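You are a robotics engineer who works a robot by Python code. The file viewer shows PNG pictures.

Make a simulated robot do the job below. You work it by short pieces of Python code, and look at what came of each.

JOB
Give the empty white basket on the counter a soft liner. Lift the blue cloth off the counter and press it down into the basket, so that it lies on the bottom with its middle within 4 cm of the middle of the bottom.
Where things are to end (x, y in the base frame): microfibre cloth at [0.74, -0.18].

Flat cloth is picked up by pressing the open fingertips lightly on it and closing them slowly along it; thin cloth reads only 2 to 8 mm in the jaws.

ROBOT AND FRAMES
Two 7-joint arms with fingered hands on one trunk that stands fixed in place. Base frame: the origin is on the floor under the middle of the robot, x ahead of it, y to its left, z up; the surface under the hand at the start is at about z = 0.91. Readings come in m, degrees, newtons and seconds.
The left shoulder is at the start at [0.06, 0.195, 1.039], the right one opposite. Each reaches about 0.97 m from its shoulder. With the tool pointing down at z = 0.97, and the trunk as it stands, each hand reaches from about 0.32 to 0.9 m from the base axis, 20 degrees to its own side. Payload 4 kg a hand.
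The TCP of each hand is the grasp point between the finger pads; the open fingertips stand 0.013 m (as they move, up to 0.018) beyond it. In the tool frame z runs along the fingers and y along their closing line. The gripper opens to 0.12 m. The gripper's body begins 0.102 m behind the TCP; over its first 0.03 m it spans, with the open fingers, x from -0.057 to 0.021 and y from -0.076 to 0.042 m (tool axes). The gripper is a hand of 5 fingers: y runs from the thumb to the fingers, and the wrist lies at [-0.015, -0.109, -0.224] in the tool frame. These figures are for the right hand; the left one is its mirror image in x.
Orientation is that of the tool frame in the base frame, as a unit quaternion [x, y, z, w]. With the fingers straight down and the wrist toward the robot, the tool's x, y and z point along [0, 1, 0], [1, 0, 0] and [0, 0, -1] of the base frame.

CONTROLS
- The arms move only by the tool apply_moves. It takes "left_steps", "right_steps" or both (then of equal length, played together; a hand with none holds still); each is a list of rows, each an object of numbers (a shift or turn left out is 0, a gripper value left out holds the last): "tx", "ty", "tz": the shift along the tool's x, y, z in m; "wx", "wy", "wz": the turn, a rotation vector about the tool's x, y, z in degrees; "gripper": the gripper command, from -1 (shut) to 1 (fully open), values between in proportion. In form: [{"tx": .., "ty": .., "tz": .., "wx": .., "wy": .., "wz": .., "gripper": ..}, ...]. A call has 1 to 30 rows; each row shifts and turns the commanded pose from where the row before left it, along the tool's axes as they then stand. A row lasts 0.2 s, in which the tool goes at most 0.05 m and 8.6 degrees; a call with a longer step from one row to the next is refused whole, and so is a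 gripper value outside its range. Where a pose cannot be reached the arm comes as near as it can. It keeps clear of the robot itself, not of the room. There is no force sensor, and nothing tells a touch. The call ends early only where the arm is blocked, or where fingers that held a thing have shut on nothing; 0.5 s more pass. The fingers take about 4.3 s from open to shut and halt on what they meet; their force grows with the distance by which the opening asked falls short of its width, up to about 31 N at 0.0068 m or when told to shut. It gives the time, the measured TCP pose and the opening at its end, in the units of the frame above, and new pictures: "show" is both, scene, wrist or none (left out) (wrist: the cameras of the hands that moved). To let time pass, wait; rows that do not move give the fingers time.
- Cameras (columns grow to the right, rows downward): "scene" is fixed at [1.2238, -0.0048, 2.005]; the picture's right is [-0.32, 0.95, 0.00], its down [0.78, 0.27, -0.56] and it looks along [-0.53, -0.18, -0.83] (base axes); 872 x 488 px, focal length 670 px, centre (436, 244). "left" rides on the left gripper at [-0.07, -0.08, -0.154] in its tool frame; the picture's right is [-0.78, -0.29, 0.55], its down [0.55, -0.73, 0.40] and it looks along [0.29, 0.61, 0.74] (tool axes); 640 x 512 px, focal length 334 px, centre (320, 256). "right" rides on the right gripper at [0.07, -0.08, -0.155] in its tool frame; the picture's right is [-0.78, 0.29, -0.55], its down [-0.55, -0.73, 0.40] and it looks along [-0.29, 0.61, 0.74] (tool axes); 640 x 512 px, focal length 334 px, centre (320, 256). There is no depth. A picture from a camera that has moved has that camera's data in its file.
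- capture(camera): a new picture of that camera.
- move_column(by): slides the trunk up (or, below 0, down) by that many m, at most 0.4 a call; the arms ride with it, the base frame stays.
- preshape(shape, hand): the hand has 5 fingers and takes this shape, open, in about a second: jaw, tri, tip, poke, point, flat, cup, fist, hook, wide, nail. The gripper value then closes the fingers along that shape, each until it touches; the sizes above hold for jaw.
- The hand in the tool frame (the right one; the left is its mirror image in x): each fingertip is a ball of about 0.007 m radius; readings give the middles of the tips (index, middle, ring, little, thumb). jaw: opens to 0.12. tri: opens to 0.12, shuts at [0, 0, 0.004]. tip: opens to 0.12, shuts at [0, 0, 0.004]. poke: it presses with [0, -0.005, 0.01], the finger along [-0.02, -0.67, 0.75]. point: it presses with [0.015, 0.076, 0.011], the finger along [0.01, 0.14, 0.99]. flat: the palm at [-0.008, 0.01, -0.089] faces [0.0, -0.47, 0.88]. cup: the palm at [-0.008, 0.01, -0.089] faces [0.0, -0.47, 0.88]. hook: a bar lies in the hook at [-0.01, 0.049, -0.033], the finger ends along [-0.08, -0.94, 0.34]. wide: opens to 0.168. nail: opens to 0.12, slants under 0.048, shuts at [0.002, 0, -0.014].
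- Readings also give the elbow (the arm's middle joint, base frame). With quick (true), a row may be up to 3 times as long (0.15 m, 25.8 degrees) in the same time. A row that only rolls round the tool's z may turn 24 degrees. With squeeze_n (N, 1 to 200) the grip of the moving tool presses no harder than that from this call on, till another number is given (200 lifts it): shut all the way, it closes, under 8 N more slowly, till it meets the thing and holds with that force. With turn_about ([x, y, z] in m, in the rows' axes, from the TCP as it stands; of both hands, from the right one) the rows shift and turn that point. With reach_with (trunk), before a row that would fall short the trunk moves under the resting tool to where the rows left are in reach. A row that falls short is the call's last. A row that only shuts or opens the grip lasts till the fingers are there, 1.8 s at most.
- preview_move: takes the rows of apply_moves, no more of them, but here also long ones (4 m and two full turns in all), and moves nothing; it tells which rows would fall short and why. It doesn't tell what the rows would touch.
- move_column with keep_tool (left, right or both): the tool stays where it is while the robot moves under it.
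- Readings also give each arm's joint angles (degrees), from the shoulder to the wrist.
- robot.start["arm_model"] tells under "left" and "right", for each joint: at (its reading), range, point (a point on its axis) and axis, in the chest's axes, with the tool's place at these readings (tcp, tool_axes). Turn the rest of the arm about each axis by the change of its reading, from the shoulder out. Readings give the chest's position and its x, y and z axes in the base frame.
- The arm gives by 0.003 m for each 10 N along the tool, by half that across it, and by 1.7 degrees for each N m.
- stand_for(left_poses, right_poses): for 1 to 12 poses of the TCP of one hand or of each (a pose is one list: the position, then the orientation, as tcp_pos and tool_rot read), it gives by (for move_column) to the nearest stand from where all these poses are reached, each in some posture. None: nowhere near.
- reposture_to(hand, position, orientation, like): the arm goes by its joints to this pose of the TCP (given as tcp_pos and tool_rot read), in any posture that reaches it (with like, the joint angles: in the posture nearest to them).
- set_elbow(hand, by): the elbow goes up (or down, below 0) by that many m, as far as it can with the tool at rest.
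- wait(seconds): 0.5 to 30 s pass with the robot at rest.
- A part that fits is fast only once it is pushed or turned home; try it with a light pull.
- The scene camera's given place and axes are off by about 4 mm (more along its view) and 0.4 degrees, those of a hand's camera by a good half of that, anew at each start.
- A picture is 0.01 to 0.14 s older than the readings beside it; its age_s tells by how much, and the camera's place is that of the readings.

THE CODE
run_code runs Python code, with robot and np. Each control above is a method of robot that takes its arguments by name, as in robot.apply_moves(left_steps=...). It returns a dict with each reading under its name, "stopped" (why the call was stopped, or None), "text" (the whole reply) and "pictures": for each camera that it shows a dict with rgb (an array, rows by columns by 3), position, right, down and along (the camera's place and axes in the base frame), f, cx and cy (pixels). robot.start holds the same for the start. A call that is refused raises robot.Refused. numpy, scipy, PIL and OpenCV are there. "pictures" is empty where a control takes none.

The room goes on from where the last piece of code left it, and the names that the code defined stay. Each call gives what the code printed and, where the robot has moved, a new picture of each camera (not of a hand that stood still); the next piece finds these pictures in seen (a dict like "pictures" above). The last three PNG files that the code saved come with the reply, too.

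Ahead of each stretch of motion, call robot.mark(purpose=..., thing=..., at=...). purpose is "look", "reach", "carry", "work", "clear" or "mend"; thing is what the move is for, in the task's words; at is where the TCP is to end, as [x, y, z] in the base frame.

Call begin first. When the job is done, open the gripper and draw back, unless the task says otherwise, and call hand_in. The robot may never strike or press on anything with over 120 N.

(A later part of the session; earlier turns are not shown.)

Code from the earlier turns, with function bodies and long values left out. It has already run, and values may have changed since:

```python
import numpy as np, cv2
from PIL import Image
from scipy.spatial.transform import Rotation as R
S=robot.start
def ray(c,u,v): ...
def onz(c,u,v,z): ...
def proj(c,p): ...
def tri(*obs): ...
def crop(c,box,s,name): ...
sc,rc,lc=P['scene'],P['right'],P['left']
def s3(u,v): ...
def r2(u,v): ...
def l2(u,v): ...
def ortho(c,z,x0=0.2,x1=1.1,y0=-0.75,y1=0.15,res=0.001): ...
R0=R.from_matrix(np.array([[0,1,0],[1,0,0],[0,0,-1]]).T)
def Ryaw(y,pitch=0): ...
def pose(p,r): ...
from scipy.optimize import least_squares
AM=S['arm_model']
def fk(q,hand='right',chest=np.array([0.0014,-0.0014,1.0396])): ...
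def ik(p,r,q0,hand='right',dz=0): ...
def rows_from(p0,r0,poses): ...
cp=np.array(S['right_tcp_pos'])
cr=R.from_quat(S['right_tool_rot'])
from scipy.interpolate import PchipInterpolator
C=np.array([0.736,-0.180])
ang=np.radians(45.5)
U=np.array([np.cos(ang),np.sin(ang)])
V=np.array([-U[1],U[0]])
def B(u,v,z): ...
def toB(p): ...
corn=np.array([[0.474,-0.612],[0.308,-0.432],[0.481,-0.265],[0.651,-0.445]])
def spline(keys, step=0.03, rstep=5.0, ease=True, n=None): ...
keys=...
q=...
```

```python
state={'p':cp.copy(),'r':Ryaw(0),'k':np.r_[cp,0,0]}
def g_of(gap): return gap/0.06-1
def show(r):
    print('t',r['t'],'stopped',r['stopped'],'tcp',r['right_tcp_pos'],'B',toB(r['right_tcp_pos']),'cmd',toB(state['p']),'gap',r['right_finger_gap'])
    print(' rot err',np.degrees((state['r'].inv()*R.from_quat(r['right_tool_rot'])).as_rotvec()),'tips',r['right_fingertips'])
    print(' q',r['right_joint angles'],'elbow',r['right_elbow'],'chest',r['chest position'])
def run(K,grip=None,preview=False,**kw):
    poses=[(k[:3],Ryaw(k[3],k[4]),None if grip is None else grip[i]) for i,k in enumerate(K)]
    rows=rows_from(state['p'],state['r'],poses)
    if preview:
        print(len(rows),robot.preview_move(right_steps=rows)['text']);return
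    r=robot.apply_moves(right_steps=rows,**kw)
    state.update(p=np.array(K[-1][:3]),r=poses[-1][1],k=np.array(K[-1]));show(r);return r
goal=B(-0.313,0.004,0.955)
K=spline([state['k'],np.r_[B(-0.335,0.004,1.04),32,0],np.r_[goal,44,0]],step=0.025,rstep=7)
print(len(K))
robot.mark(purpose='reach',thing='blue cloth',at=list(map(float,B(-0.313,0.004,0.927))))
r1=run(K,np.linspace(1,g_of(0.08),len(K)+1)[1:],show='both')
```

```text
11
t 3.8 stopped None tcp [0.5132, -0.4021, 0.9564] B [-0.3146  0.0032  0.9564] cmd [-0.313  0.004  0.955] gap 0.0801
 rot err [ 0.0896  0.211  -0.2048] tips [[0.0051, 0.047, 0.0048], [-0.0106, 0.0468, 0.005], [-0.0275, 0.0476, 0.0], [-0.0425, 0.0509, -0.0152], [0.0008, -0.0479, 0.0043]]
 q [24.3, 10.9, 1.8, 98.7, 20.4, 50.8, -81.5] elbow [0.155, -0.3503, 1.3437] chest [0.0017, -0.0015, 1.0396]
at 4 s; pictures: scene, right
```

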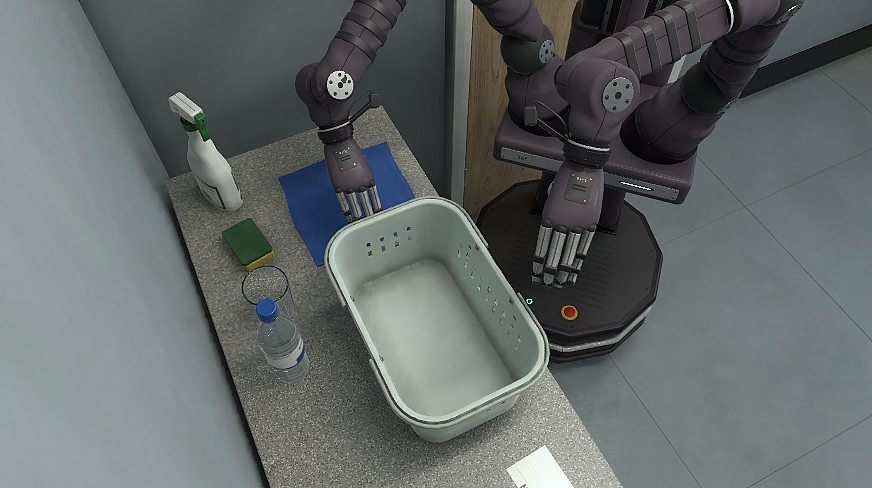

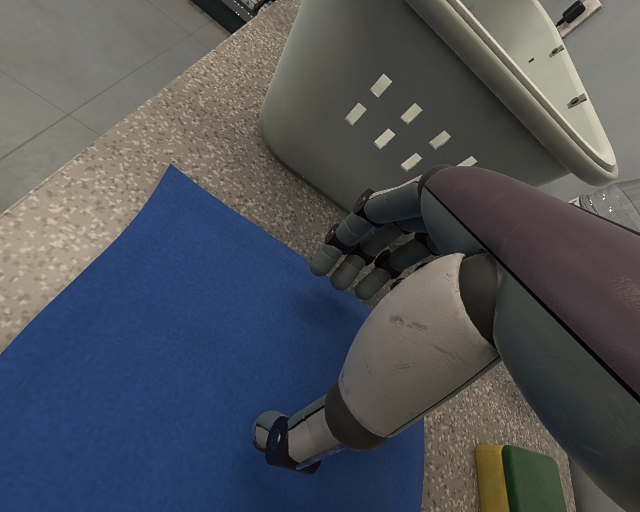

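```python
rc1=seen['right']
print(tri((rc,19,241.5),(rc1,170.5,164)))
def samp(c,pts):
    q=pts-np.array(c['position']);d=q@c['along']
    u=c['cx']+c['f']*(q@c['right'])/d-0.5; v=c['cy']+c['f']*(q@c['down'])/d-0.5
    return cv2.remap(np.array(c['rgb']).astype(np.uint8),u.astype(np.float32),v.astype(np.float32),cv2.INTER_CUBIC)
def gridB(u0,u1,v0,v1,z,res):
    us=np.arange(u1,u0,-res);vs=np.arange(v1,v0,-res);Uu,Vv=np.meshgrid(us,vs,indexing='ij')
    xy=C+Uu[...,None]*U+Vv[...,None]*V
    return np.dstack([xy,np.full_like(Uu,z)])
def hp(im):
    g=cv2.cvtColor(im,cv2.COLOR_RGB2GRAY).astype(np.float32);return cv2.GaussianBlur(g,(0,0),1.2)-cv2.GaussianBlur(g,(0,0),8)
for name,box in [('front',(-0.235,-0.195,0.03,0.12)),('side',(-0.36,-0.28,0.128,0.148))]:
  for z in np.arange(0.902,0.921,0.002):
    a=hp(samp(rc,gridB(*box,z,0.0005)));m=0.012
    b=hp(samp(rc1,gridB(box[0]-m,box[1]+m,box[2]-m,box[3]+m,z,0.0005)))
    res=cv2.matchTemplate(b,a,cv2.TM_CCOEFF_NORMED);_,mx,_,loc=cv2.minMaxLoc(res)
    print(name,round(z,3),round(mx,2),(np.array(loc)-24)*0.5)
for uv in [(170.5,164),(240,214),(305,260),(365,303)]: print(toB(onz(rc1,*uv,0.913)))
Image.fromarray(np.hstack([samp(rc,gridB(-0.52,-0.15,-0.18,0.2,0.912,0.0007)),samp(rc1,gridB(-0.52,-0.15,-0.18,0.2,0.912,0.0007))])).save('a.png')
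```

```text
(array([ 0.4818, -0.2654,  0.9152]), [3.81065848567267e-05, 3.81065848567914e-05])
front 0.902 0.84 [-0.5 -3. ]
front 0.904 0.88 [ 0.  -2.5]
front 0.906 0.91 [ 0. -2.]
front 0.908 0.92 [ 0. -1.]
front 0.91 0.96 [ 0.5 -0.5]
front 0.912 0.95 [0.5 0. ]
front 0.914 0.94 [1. 1.]
front 0.916 0.94 [1.  1.5]
front 0.918 0.9 [1.  2.5]
front 0.92 0.87 [1.5 3. ]
side 0.902 0.11 [-12.  -4.]
side 0.904 0.1 [-12.   9.]
side 0.906 0.1 [-12.    8.5]
side 0.908 0.1 [-12.    6.5]
side 0.91 0.1 [-12. -12.]
side 0.912 0.1 [-12. -12.]
side 0.914 0.09 [-12.   -7.5]
side 0.916 0.08 [2. 1.]
side 0.918 0.07 [2.5 1. ]
side 0.92 0.07 [3.  1.5]
[-0.2373  0.1219  0.913 ]
[-0.2405  0.0661  0.913 ]
[-0.2432  0.0071  0.913 ]
[-0.2465 -0.0548  0.913 ]
at 4 s; pictures: a.png
```

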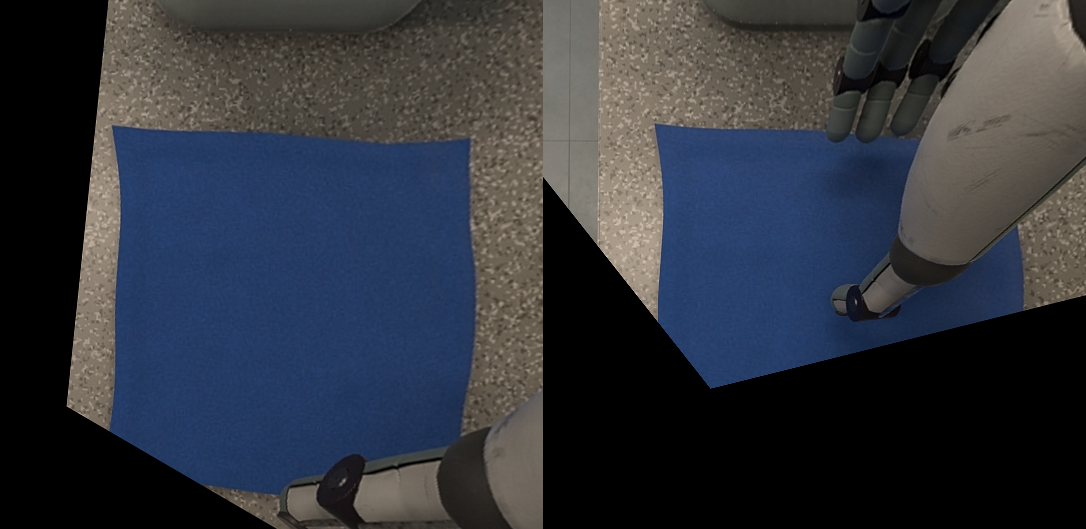

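```python
K=[np.r_[B(-0.313,0.004,z),44,0] for z in (0.946,0.935,0.928,0.9245,0.9225)]
r2=run(K,show='wrist')
```

```text
t 5.2 stopped None tcp [0.5137, -0.4017, 0.9252] B [-0.3139  0.0032  0.9252] cmd [-0.313   0.004   0.9225] gap 0.0798
 rot err [-0.2109  0.0895 -0.0993] tips [[0.0051, 0.047, 0.0048], [-0.01, 0.0475, 0.0041], [-0.0275, 0.0476, 0.0], [-0.0425, 0.0509, -0.0152], [0.0008, -0.0479, 0.0043]]
 q [25.6, 13.4, 1.8, 100.2, 22.3, 47.4, -85.1] elbow [0.1668, -0.3525, 1.3356] chest [0.0015, -0.0014, 1.0396]
at 5 s; pictures: scene, right
```

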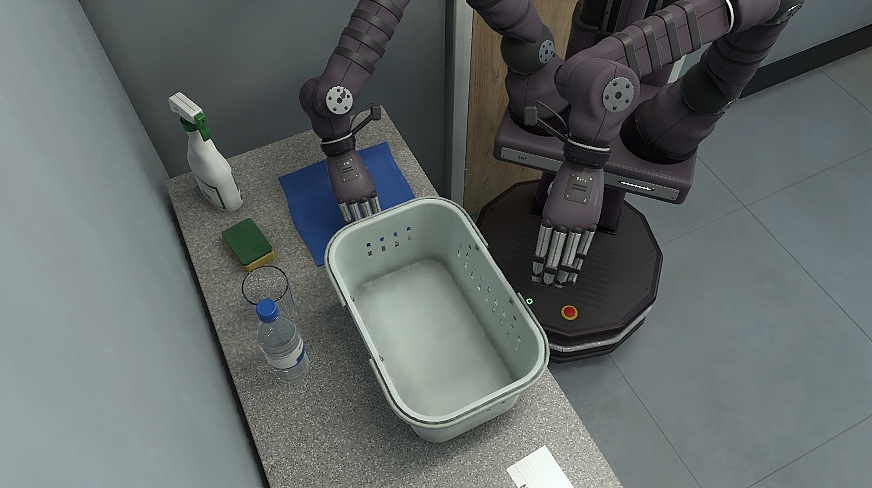

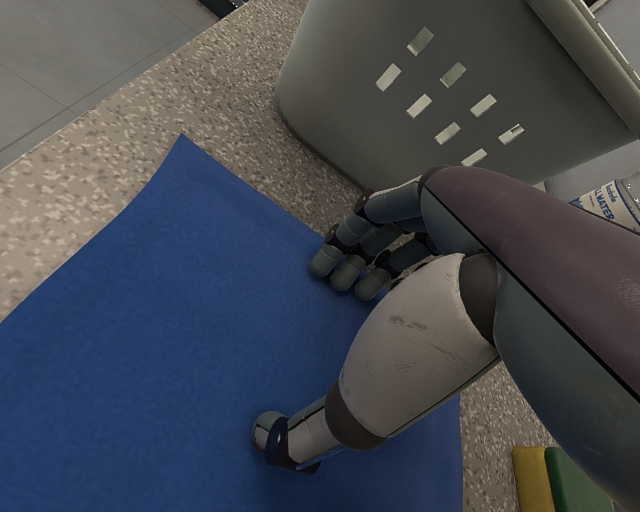

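```python
n=16
K=[np.r_[B(-0.313,0.004,0.9225-0.001*min(1,(i+1)/2)),44,0] for i in range(n)]
r3=run(K,np.linspace(g_of(0.08),-1,n+1)[1:],show='wrist')
```

```text
t 13.0 stopped None tcp [0.5132, -0.3993, 0.924] B [-0.3126  0.0052  0.924 ] cmd [-0.313   0.004   0.9215] gap 0.0041
 rot err [-0.2716  0.2398 -0.0993] tips [[0.0035, 0.0126, 0.004], [-0.0115, 0.0086, 0.0042], [-0.0278, 0.0046, 0.0003], [-0.042, 0.0072, -0.0146], [0.0008, -0.0039, 0.0024]]
 q [25.6, 13.4, 1.8, 100.4, 22.4, 47.4, -85.1] elbow [0.1668, -0.3525, 1.3356] chest [0.0015, -0.0013, 1.0396]
at 13 s; pictures: scene, right
```

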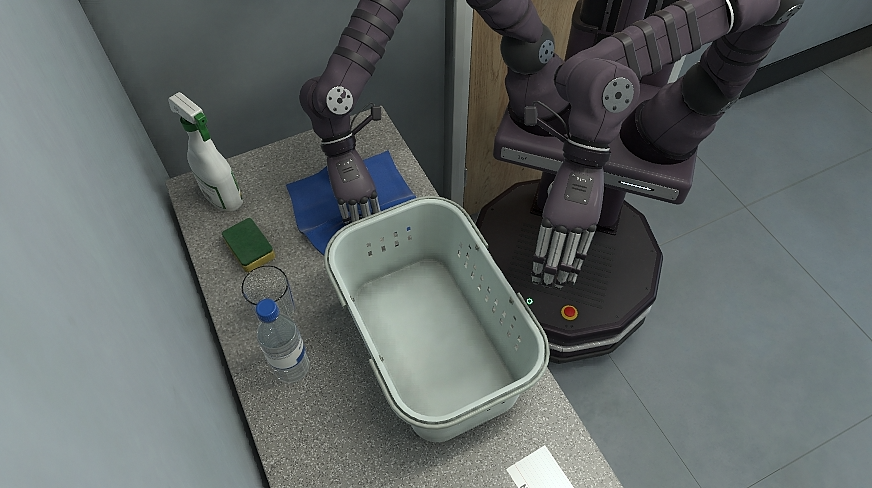

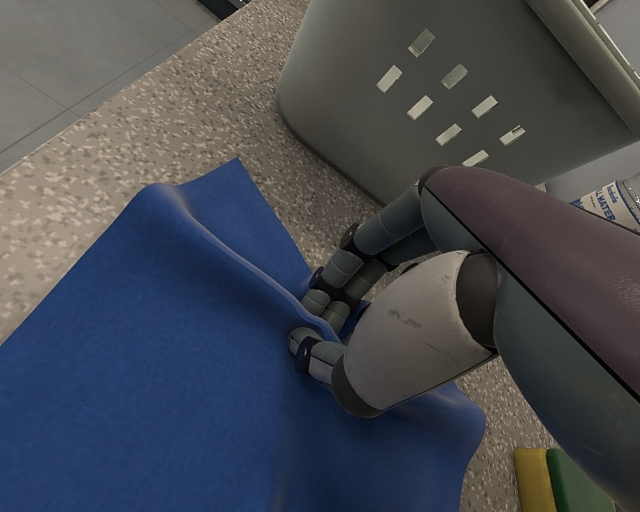

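```python
K=spline([state['k'],np.r_[B(-0.322,0.004,1.0),44,0],np.r_[B(-0.335,0.004,1.12),44,-4],np.r_[B(-0.32,0.003,1.25),45,-13],np.r_[B(-0.28,0.002,1.315),45,-18]],step=0.026)
K2=list(K)+[np.r_[B(-0.15,0,1.32),45,-20],np.r_[B(-0.05,0,1.31),45,-20],np.r_[B(-0.06,0,1.13),45,-5]]
pv=robot.preview_move(right_steps=rows_from(state['p'],state['r'],[(k[:3],Ryaw(k[3],k[4])) for k in K2]))['text'];print(pv)
if pv.startswith('every row'):
    robot.mark(purpose='carry',thing='blue cloth',at=list(map(float,B(0.04,0,0.932))))
    r4=run(K,show='both')
    lc1=robot.capture(camera='left')['pictures']['left']
    crop(r4['pictures']['scene'],(200,0,500,300),3,'a.png')
```

```text
every row is in reach
right fingertips at the last pose, as now bent (base frame): [[0.701, -0.214, 1.127], [0.708, -0.225, 1.128], [0.716, -0.24, 1.13], [0.727, -0.249, 1.146], [0.69, -0.226, 1.129]]
t 17.2 stopped None tcp [0.5376, -0.3775, 1.3171] B [-0.2799  0.0031  1.3171] cmd [-0.28   0.002  1.315] gap 0.0035
 rot err [-0.0538  0.0259 -0.122 ] tips [[0.001, 0.0114, 0.0041], [-0.0117, 0.0094, 0.0038], [-0.0271, 0.0041, 0.0015], [-0.0419, 0.0064, -0.0152], [0.0006, -0.0028, 0.0013]]
 q [17.4, 8.4, 6.6, 49.4, 26.0, 88.3, -56.1] elbow [0.146, -0.3319, 1.3543] chest [0.0017, -0.0015, 1.0395]
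at 17 s; pictures: scene, right, a.png
```

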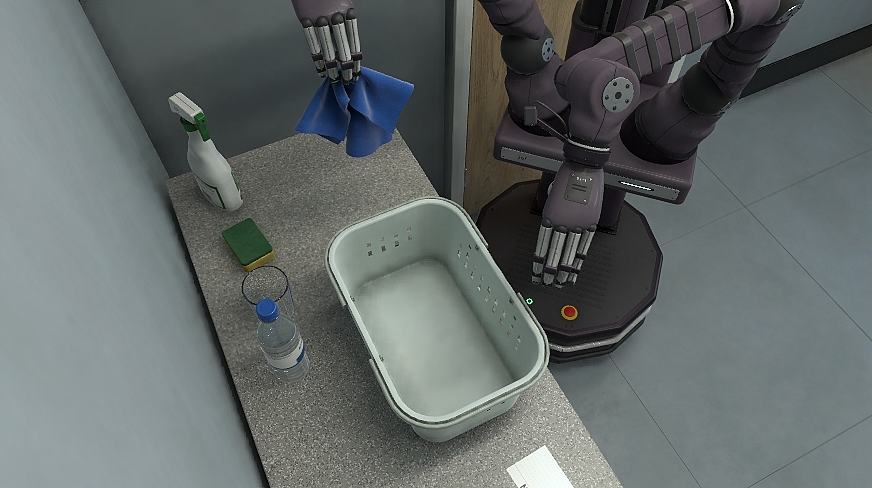

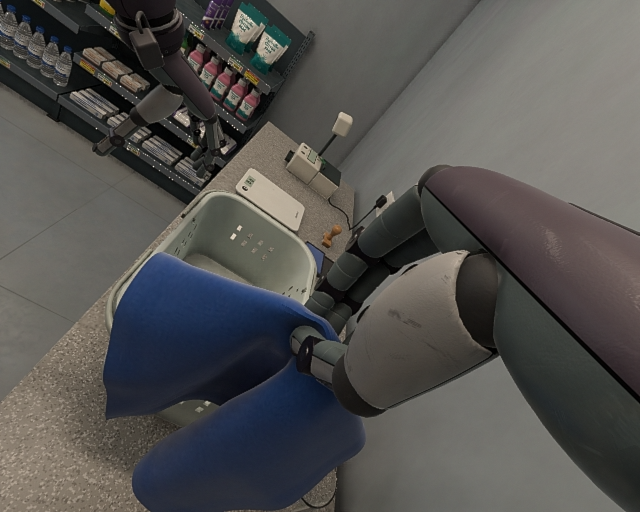

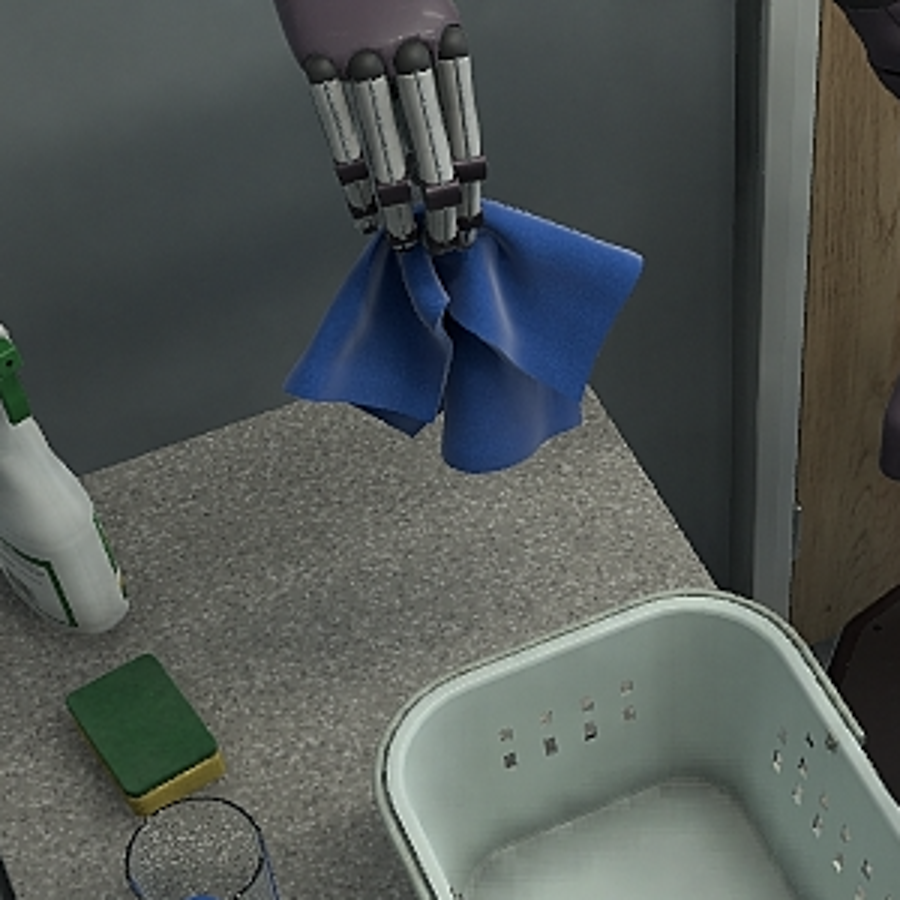

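```python
s4,w4=seen['scene'],seen['right']
for a,b in [((393.7,141.7),(106,418)),((413.3,86),(158,253))]:
    p,e=tri((s4,*a),(w4,*b));print(toB(p),e)
for uv in [(360,157),(338,145),(295,130),(348,150)]:
    print(uv,[toB(onz(s4,*uv,z)).round(3) for z in (1.1,1.14,1.18,1.22)])
for uv in [(133,480),(150,510),(365,440)]:
    print('w',uv,[toB(onz(w4,*uv,z)).round(3) for z in (1.1,1.14,1.18,1.22)])
crop(w4,(60,200,420,512),3,'a.png')
```

```text
[-0.2867  0.0644  1.1355] [0.0046644644060501485, 0.0046644644060502]
[-0.2528  0.0941  1.28  ] [0.0016517351939673505, 0.0016517351939673577]
(360, 157) [array([-0.31 ,  0.012,  1.1  ]), array([-0.275,  0.001,  1.14 ]), array([-0.241, -0.009,  1.18 ]), array([-0.207, -0.02 ,  1.22 ])]
(338, 145) [array([-0.354, -0.013,  1.1  ]), array([-0.318, -0.022,  1.14 ]), array([-0.282, -0.031,  1.18 ]), array([-0.245, -0.041,  1.22 ])]
(295, 130) [array([-0.424, -0.07 ,  1.1  ]), array([-0.385, -0.077,  1.14 ]), array([-0.345, -0.083,  1.18 ]), array([-0.306, -0.09 ,  1.22 ])]
(348, 150) [array([-0.335, -0.001,  1.1  ]), array([-0.299, -0.011,  1.14 ]), array([-0.264, -0.021,  1.18 ]), array([-0.229, -0.031,  1.22 ])]
w (133, 480) [array([-0.308,  0.015,  1.1  ]), array([-0.319,  0.022,  1.14 ]), array([-0.331,  0.029,  1.18 ]), array([-0.342,  0.036,  1.22 ])]
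w (150, 510) [array([-0.322, -0.008,  1.1  ]), array([-0.332,  0.002,  1.14 ]), array([-0.342,  0.011,  1.18 ]), array([-0.351,  0.021,  1.22 ])]
w (365, 440) [array([-0.181, -0.238,  1.1  ]), array([-0.208, -0.201,  1.14 ]), array([-0.234, -0.165,  1.18 ]), array([-0.26 , -0.128,  1.22 ])]
at 17 s; pictures: a.png
```

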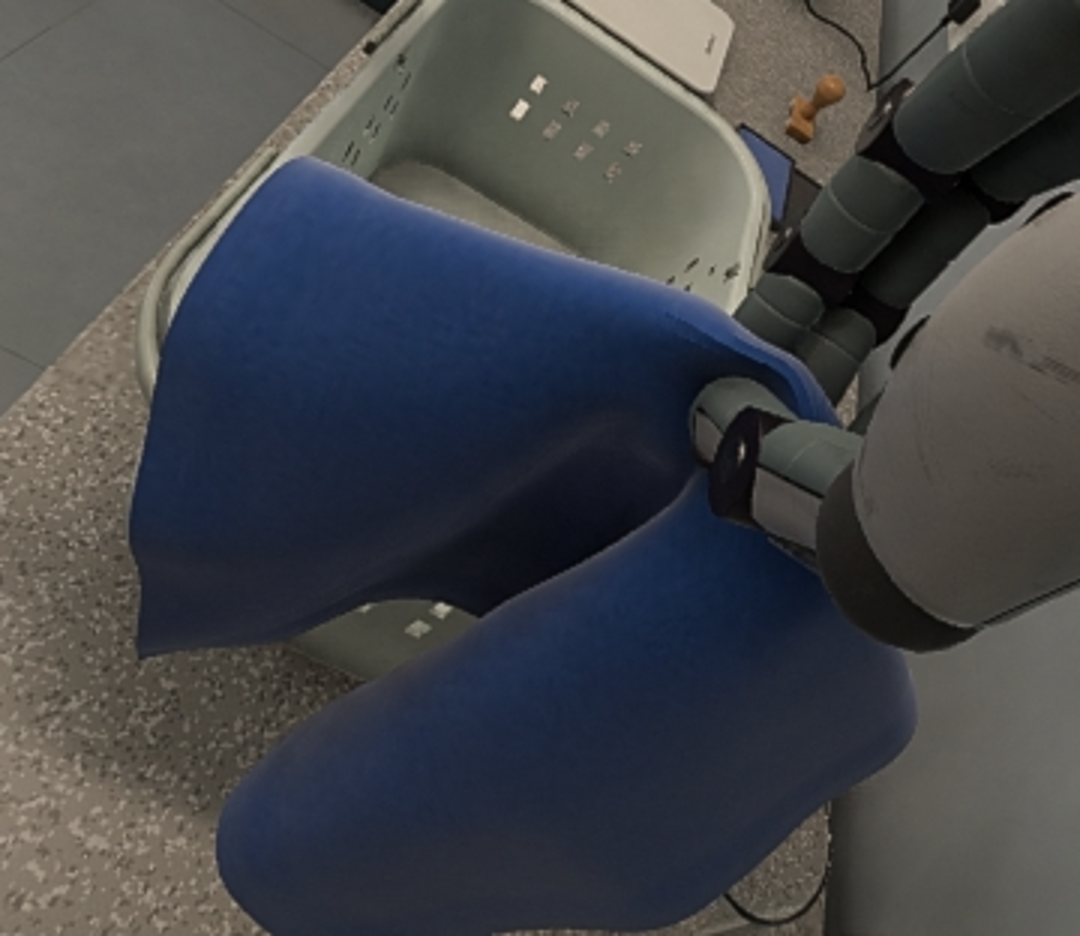

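```python
K=spline([state['k'],np.r_[B(-0.19,0.0,1.325),45,-19],np.r_[B(-0.105,-0.002,1.305),45,-20],np.r_[B(-0.085,-0.003,1.24),45,-18],np.r_[B(-0.092,-0.003,1.17),45,-11],np.r_[B(-0.10,-0.003,1.115),45,-4]],step=0.022)
pv=robot.preview_move(right_steps=rows_from(state['p'],state['r'],[(k[:3],Ryaw(k[3],k[4])) for k in K]))['text'];print(len(K),pv)
if pv.startswith('every row'):
    r5=run(K,show='both')
    lc1=robot.capture(camera='left')['pictures']['left']
    crop(r5['pictures']['scene'],(290,150,590,450),3,'a.png')
    crop(lc1,(0,0,640,512),1,'b.png')
```

```text
19 every row is in reach
right fingertips at the last pose, as now bent (base frame): [[0.675, -0.245, 1.112], [0.682, -0.256, 1.113], [0.69, -0.271, 1.115], [0.7, -0.28, 1.131], [0.665, -0.256, 1.114]]
t 23.4 stopped None tcp [0.6671, -0.2536, 1.117] B [-0.1008 -0.0024  1.117 ] cmd [-0.1   -0.003  1.115] gap 0.003
 rot err [-0.2138  0.0152 -0.1831] tips [[0.001, 0.0114, 0.0041], [-0.0117, 0.0094, 0.0038], [-0.0271, 0.0041, 0.0015], [-0.0419, 0.0064, -0.0152], [0.0004, -0.0031, 0.0017]]
 q [1.5, 22.6, 5.1, 68.5, 8.2, 60.6, -49.8] elbow [0.2311, -0.3025, 1.331] chest [0.0019, -0.0003, 1.039]
at 23 s; pictures: scene, right, a.png, b.png
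```

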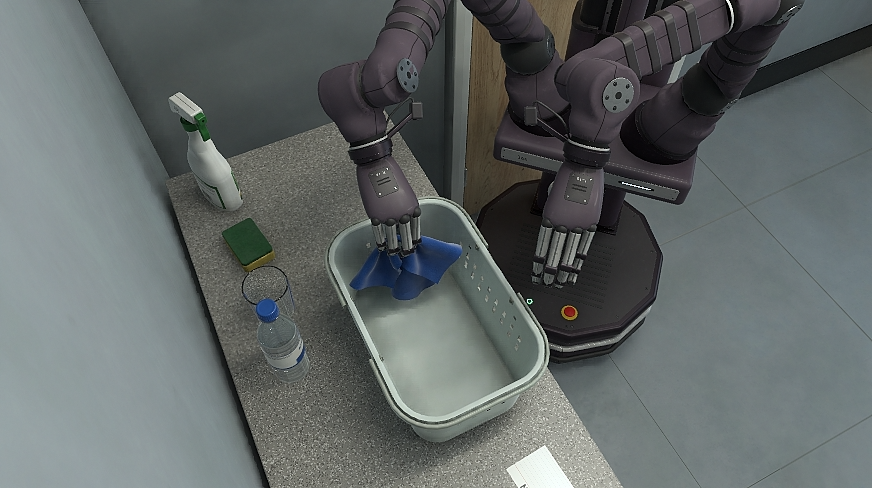

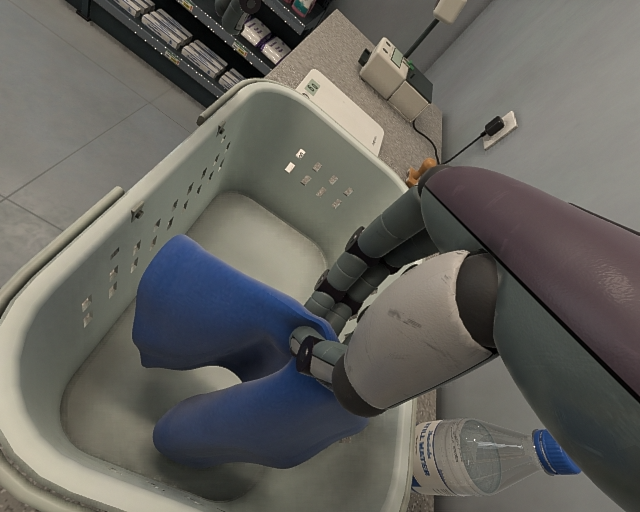

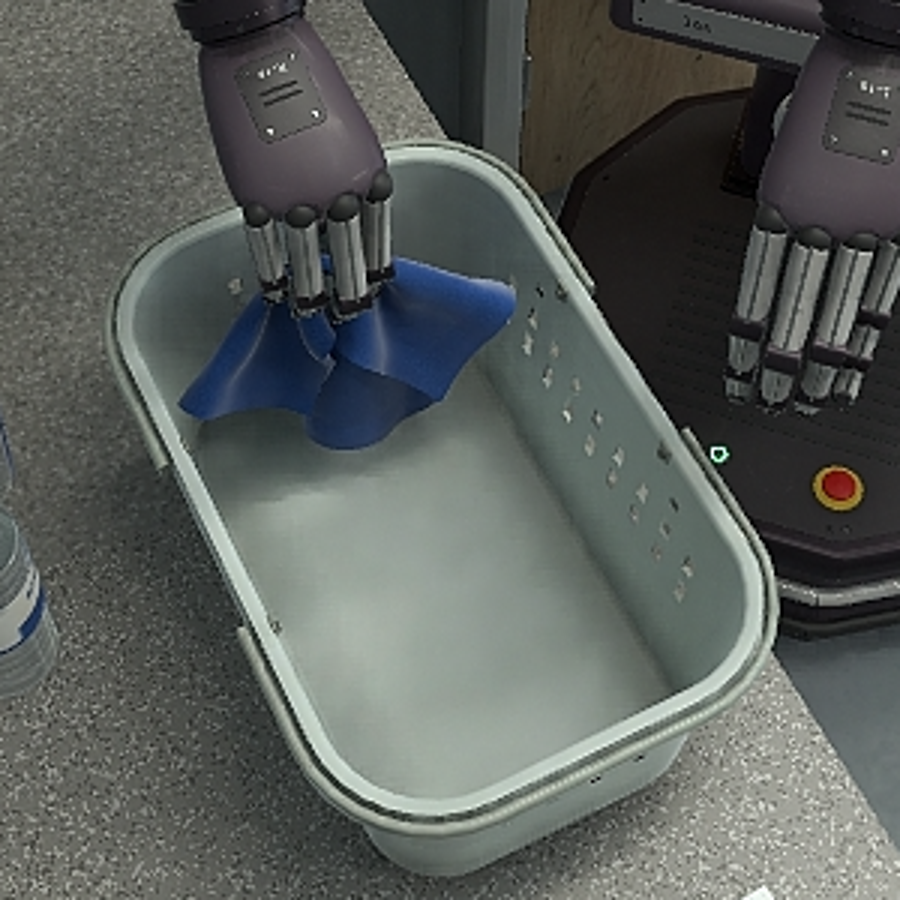

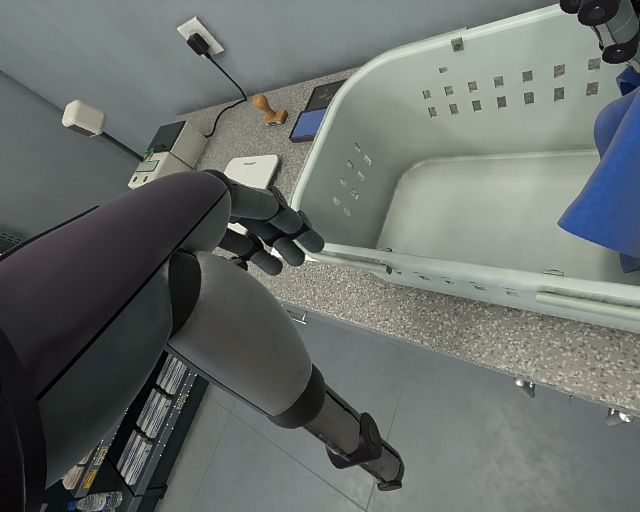

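```python
w5=r5['pictures']['right'];s5=r5['pictures']['scene']
print('near pivot',toB(tri((w5,138,212),s3(711,442),l2(1107,546))[0]),toB(tri((w5,222,130),s3(814,602),l2(768,500))[0]))
print('rim inner',[toB(onz(w5,*uv,1.081)).round(3) for uv in [(100,236),(160,184),(200,143),(20,370),(110,497)]])
print('cam',toB(w5['position']),proj(s5,w5['position']))
crop(s5,(380,80,450,150),10,'c.png')
K=spline([state['k'],np.r_[B(-0.088,-0.004,1.085),45,-2],np.r_[B(-0.055,-0.005,1.05),45,0],np.r_[B(-0.01,-0.005,1.005),45,0],np.r_[B(0.018,-0.005,0.965),45,0]],step=0.016)
r6=run(K,show='both')
lc1=robot.capture(camera='left')['pictures']['left']
crop(r6['pictures']['scene'],(290,150,590,450),3,'a.png')
crop(lc1,(280,0,640,340),3,'b.png')
```

```text
near pivot [-0.0609  0.1129  1.0718] [0.0531 0.112  1.0722]
rim inner [array([-0.096,  0.114,  1.081]), array([-0.044,  0.111,  1.081]), array([0.009, 0.112, 1.081]), array([-0.165,  0.099,  1.081]), array([-0.192,  0.043,  1.081])]
cam [-0.1918  0.0679  1.2644] [414.3158 124.571 ]
t 27.7 stopped None tcp [0.7504, -0.1712, 0.966] B [ 0.0164 -0.0041  0.966 ] cmd [ 0.018 -0.005  0.965] gap 0.003
 rot err [-0.1679  0.1936 -0.0776] tips [[0.001, 0.0114, 0.0041], [-0.0117, 0.0094, 0.0038], [-0.0271, 0.0041, 0.0015], [-0.0419, 0.0064, -0.0152], [0.0004, -0.0031, 0.0017]]
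 q [-2.8, 43.0, 4.5, 63.0, 2.6, 48.0, -45.6] elbow [0.3262, -0.26, 1.2629] chest [0.0023, -0.0, 1.039]
at 28 s; pictures: scene, right, c.png, a.png, b.png
```

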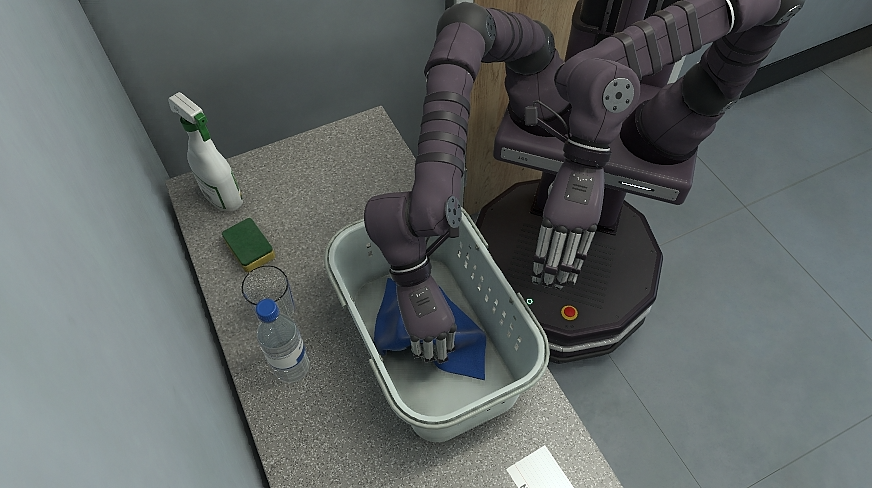

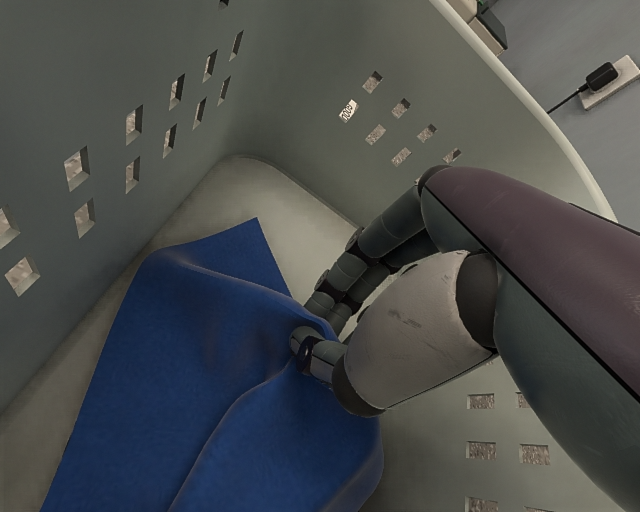

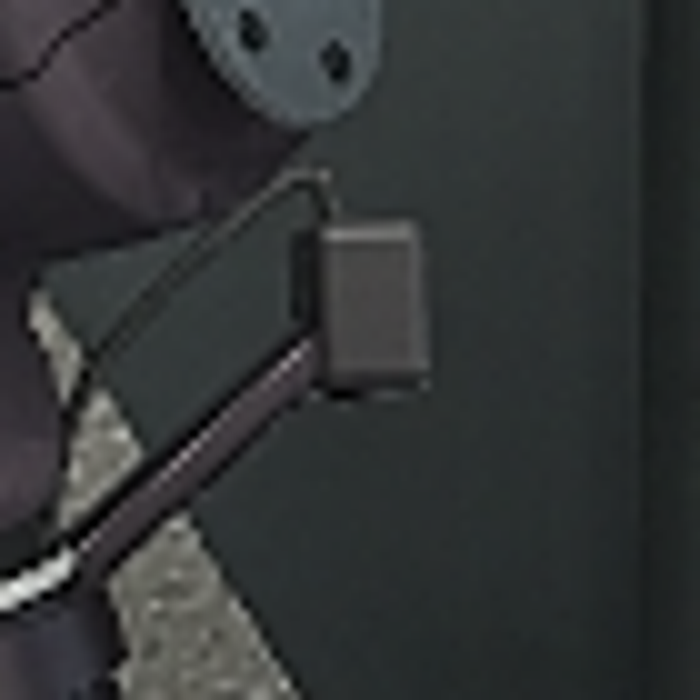

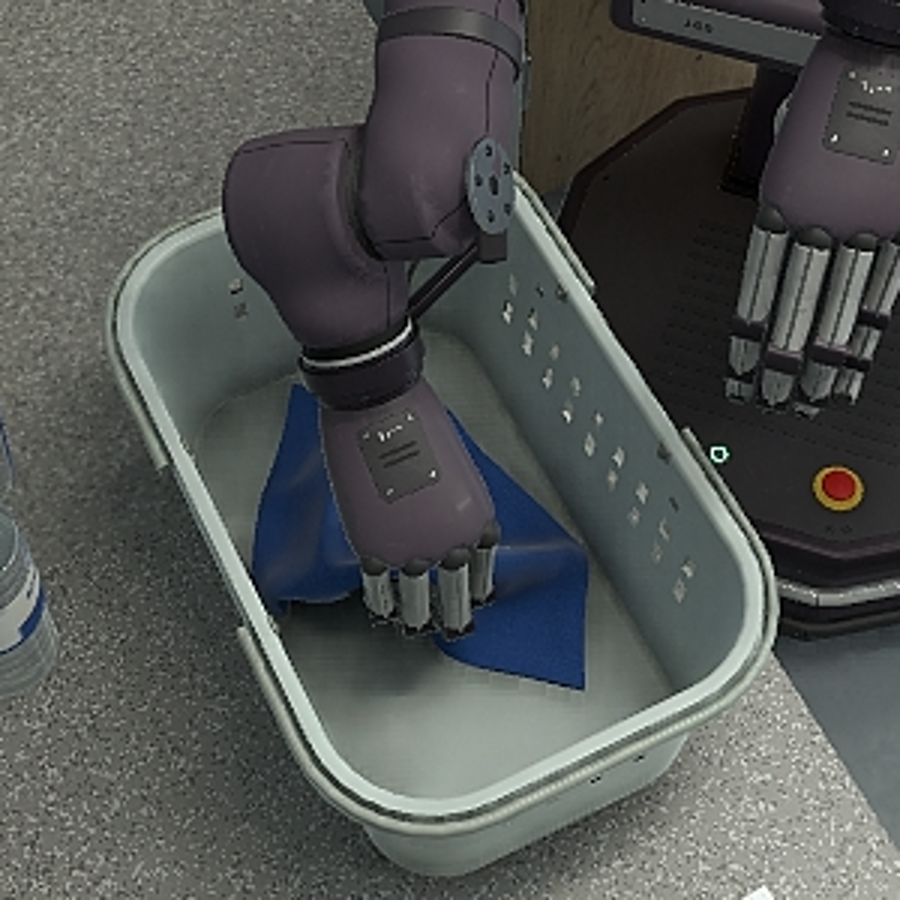

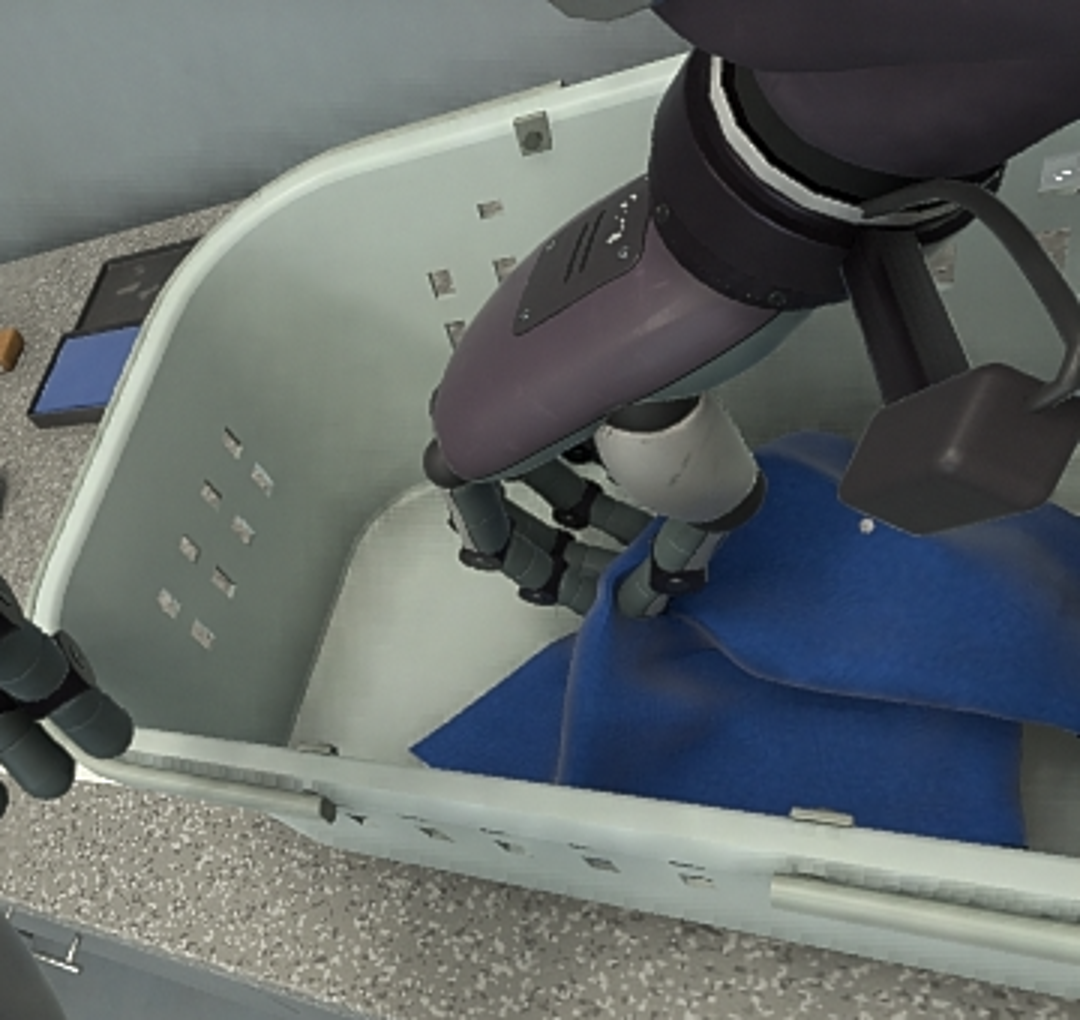

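```python
def orthoB(c,z,res=0.0006,ul=0.2,vl=0.13):
    im=samp(c,gridB(-ul,ul,-vl,vl,z,res)).copy()
    for u in np.arange(-0.15,0.151,0.05):
        r=int(round((ul-u)/res));cv2.line(im,(0,r),(im.shape[1],r),(255,0,0) if abs(u)<1e-6 else (255,255,0),1);cv2.putText(im,'%.2f'%u,(2,r-2),0,0.4,(255,0,0),1)
    for v in np.arange(-0.1,0.101,0.05):
        r=int(round((vl-v)/res));cv2.line(im,(r,0),(r,im.shape[0]),(255,0,0) if abs(v)<1e-6 else (255,255,0),1)
    return im
s6,w6=seen['scene'],seen['right']
Image.fromarray(np.hstack([orthoB(c,0.922) for c in (s6,w6,lc1)])).save('a.png')
p,e=tri((s6,290+584/3,150+689/3),(w6,257,217),(lc1,280+410/3,749/3));print('front corner',toB(p),e)
```

```text
front corner [0.0991 0.0491 0.9217] [0.0030036485766058545, 0.002337993834026753, 0.0006962363942089194]
at 28 s; pictures: a.png
```

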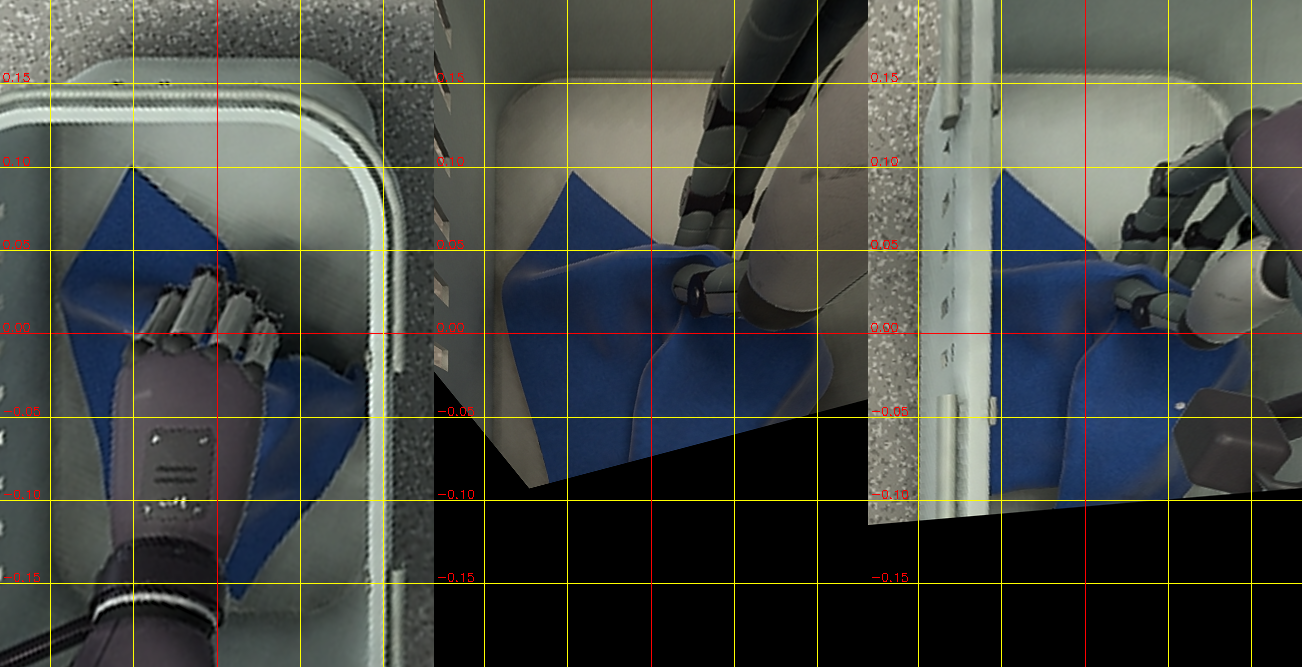

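```python
robot.mark(purpose='work',thing='blue cloth: press it down into the basket',at=list(map(float,B(0.046,-0.003,0.933))))
K=[np.r_[B(u,v,z),45,0] for u,v,z in [(0.024,-0.005,0.962),(0.033,-0.004,0.957),(0.041,-0.003,0.950),(0.045,-0.003,0.943),(0.046,-0.003,0.937),(0.046,-0.003,0.932)]]
r7=run(K,show='both')
lc1=robot.capture(camera='left')['pictures']['left']
s7,w7=r7['pictures']['scene'],r7['pictures']['right']
Image.fromarray(np.hstack([orthoB(c,0.922) for c in (s7,w7,lc1)])).save('a.png')
crop(lc1,(340,80,640,320),3,'b.png')
```

```text
t 29.3 stopped None tcp [0.7712, -0.1488, 0.9353] B [ 0.0469 -0.0032  0.9353] cmd [ 0.046 -0.003  0.932] gap 0.003
 rot err [-0.1498 -0.062   0.178 ] tips [[0.001, 0.0114, 0.0041], [-0.0117, 0.0094, 0.0038], [-0.0271, 0.0041, 0.0015], [-0.0419, 0.0064, -0.0152], [0.0004, -0.0031, 0.0017]]
 q [-3.5, 48.7, 4.8, 58.9, 1.6, 46.3, -44.6] elbow [0.3468, -0.2435, 1.2419] chest [0.0022, -0.0, 1.039]
at 29 s; pictures: scene, right, a.png, b.png
```

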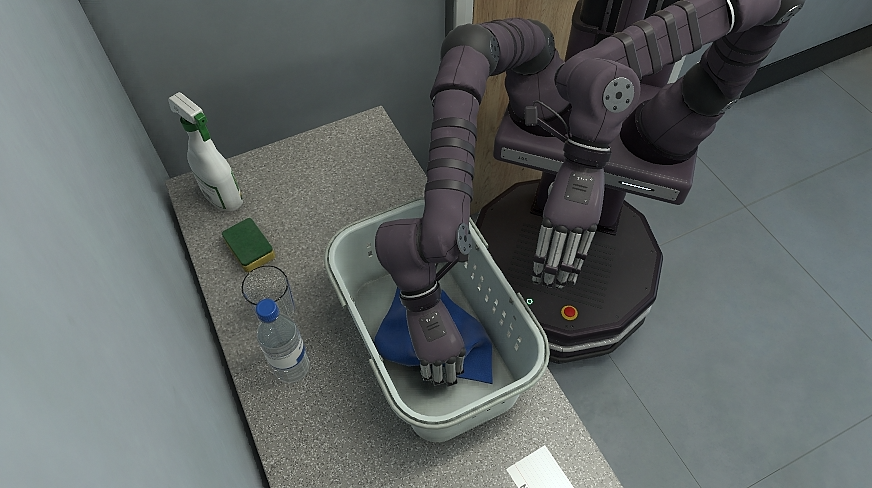

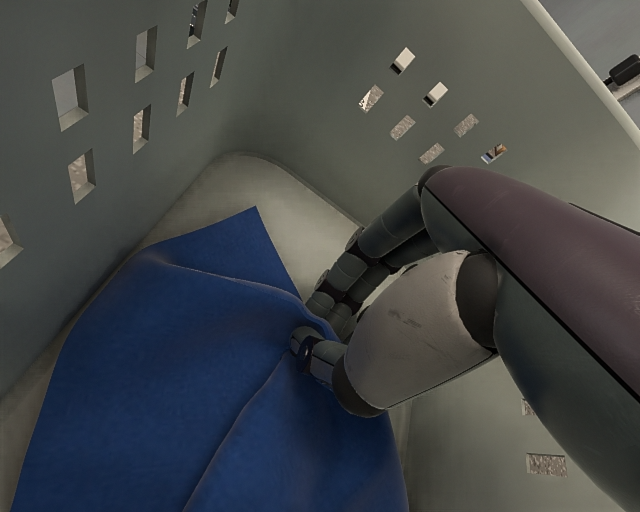

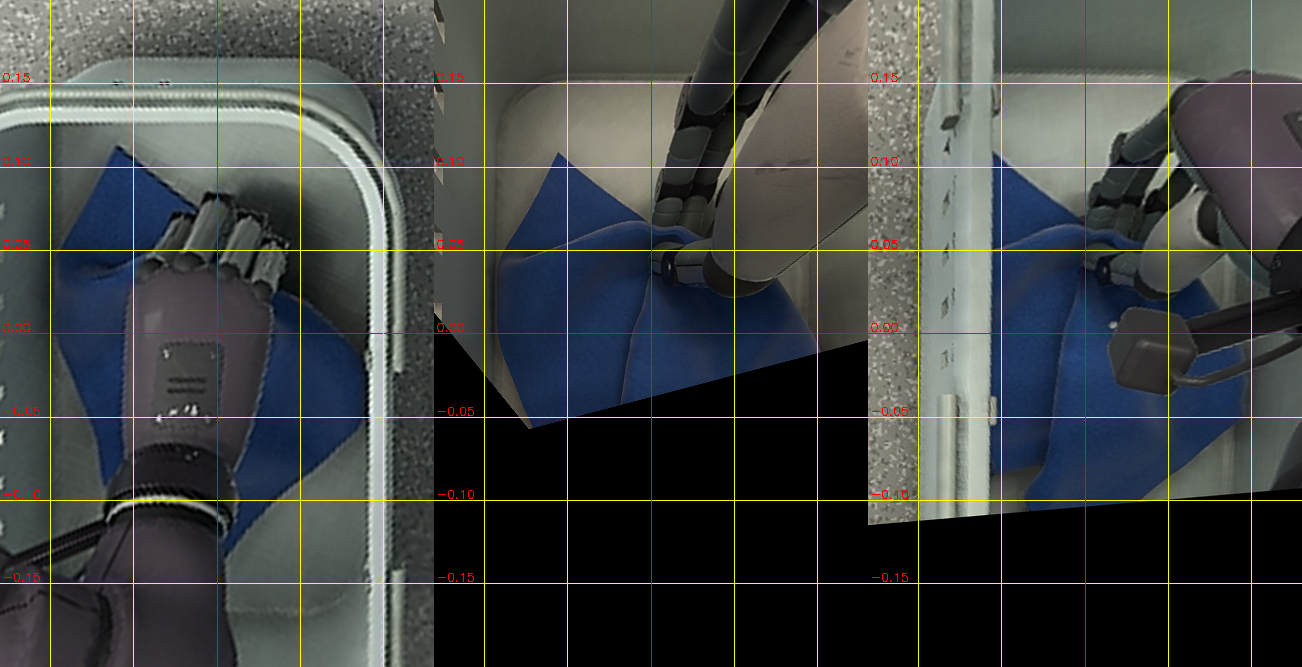

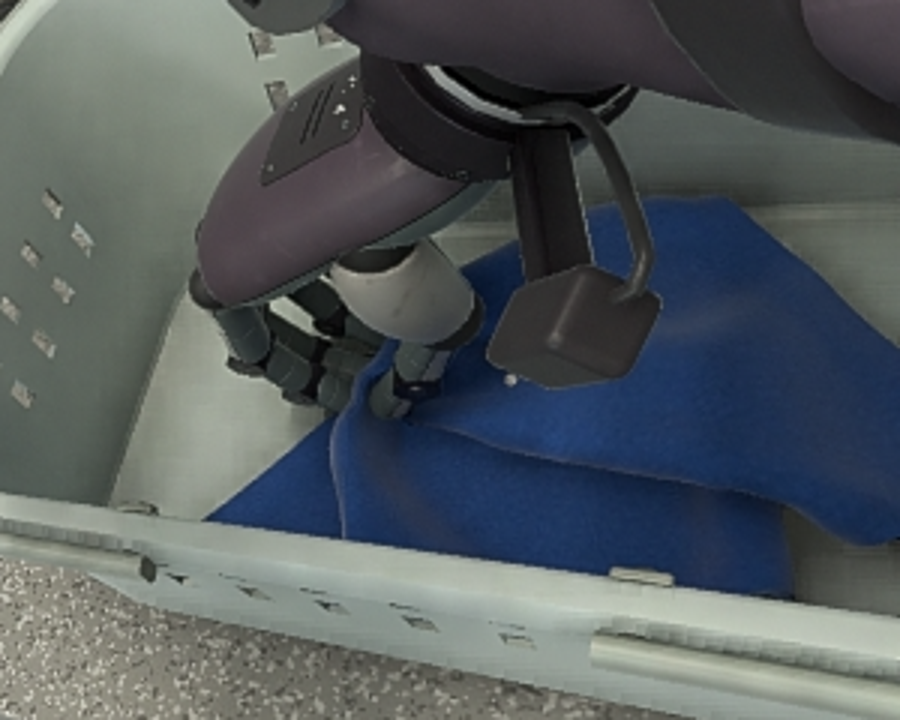

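```python
n=14
K=[np.r_[B(0.046+0.031*(i+1)/n,-0.003,0.932-0.002*min(1,(i+1)/5)),45,0] for i in range(n)]
r8=run(K,np.linspace(-1,g_of(0.07),n+1)[1:],show='both')
lc1=robot.capture(camera='left')['pictures']['left']
s7,w7=r8['pictures']['scene'],r8['pictures']['right']
Image.fromarray(np.hstack([orthoB(c,0.922) for c in (s7,w7,lc1)])).save('a.png')
crop(lc1,(340,80,640,320),3,'b.png')
```

```text
t 32.7 stopped None tcp [0.7915, -0.127, 0.9306] B [ 0.0767 -0.0024  0.9306] cmd [ 0.077 -0.003  0.93 ] gap 0.073
 rot err [-0.1059  0.0439  0.178 ] tips [[0.0059, 0.0414, 0.0041], [-0.0108, 0.0424, 0.0046], [-0.0286, 0.0419, 0.0001], [-0.0416, 0.0449, -0.0147], [-0.0001, -0.0445, 0.0034]]
 q [-5.1, 54.0, 5.3, 51.2, -0.3, 48.8, -42.2] elbow [0.3605, -0.2271, 1.2136] chest [0.0023, 0.0001, 1.039]
at 33 s; pictures: scene, right, a.png, b.png
```

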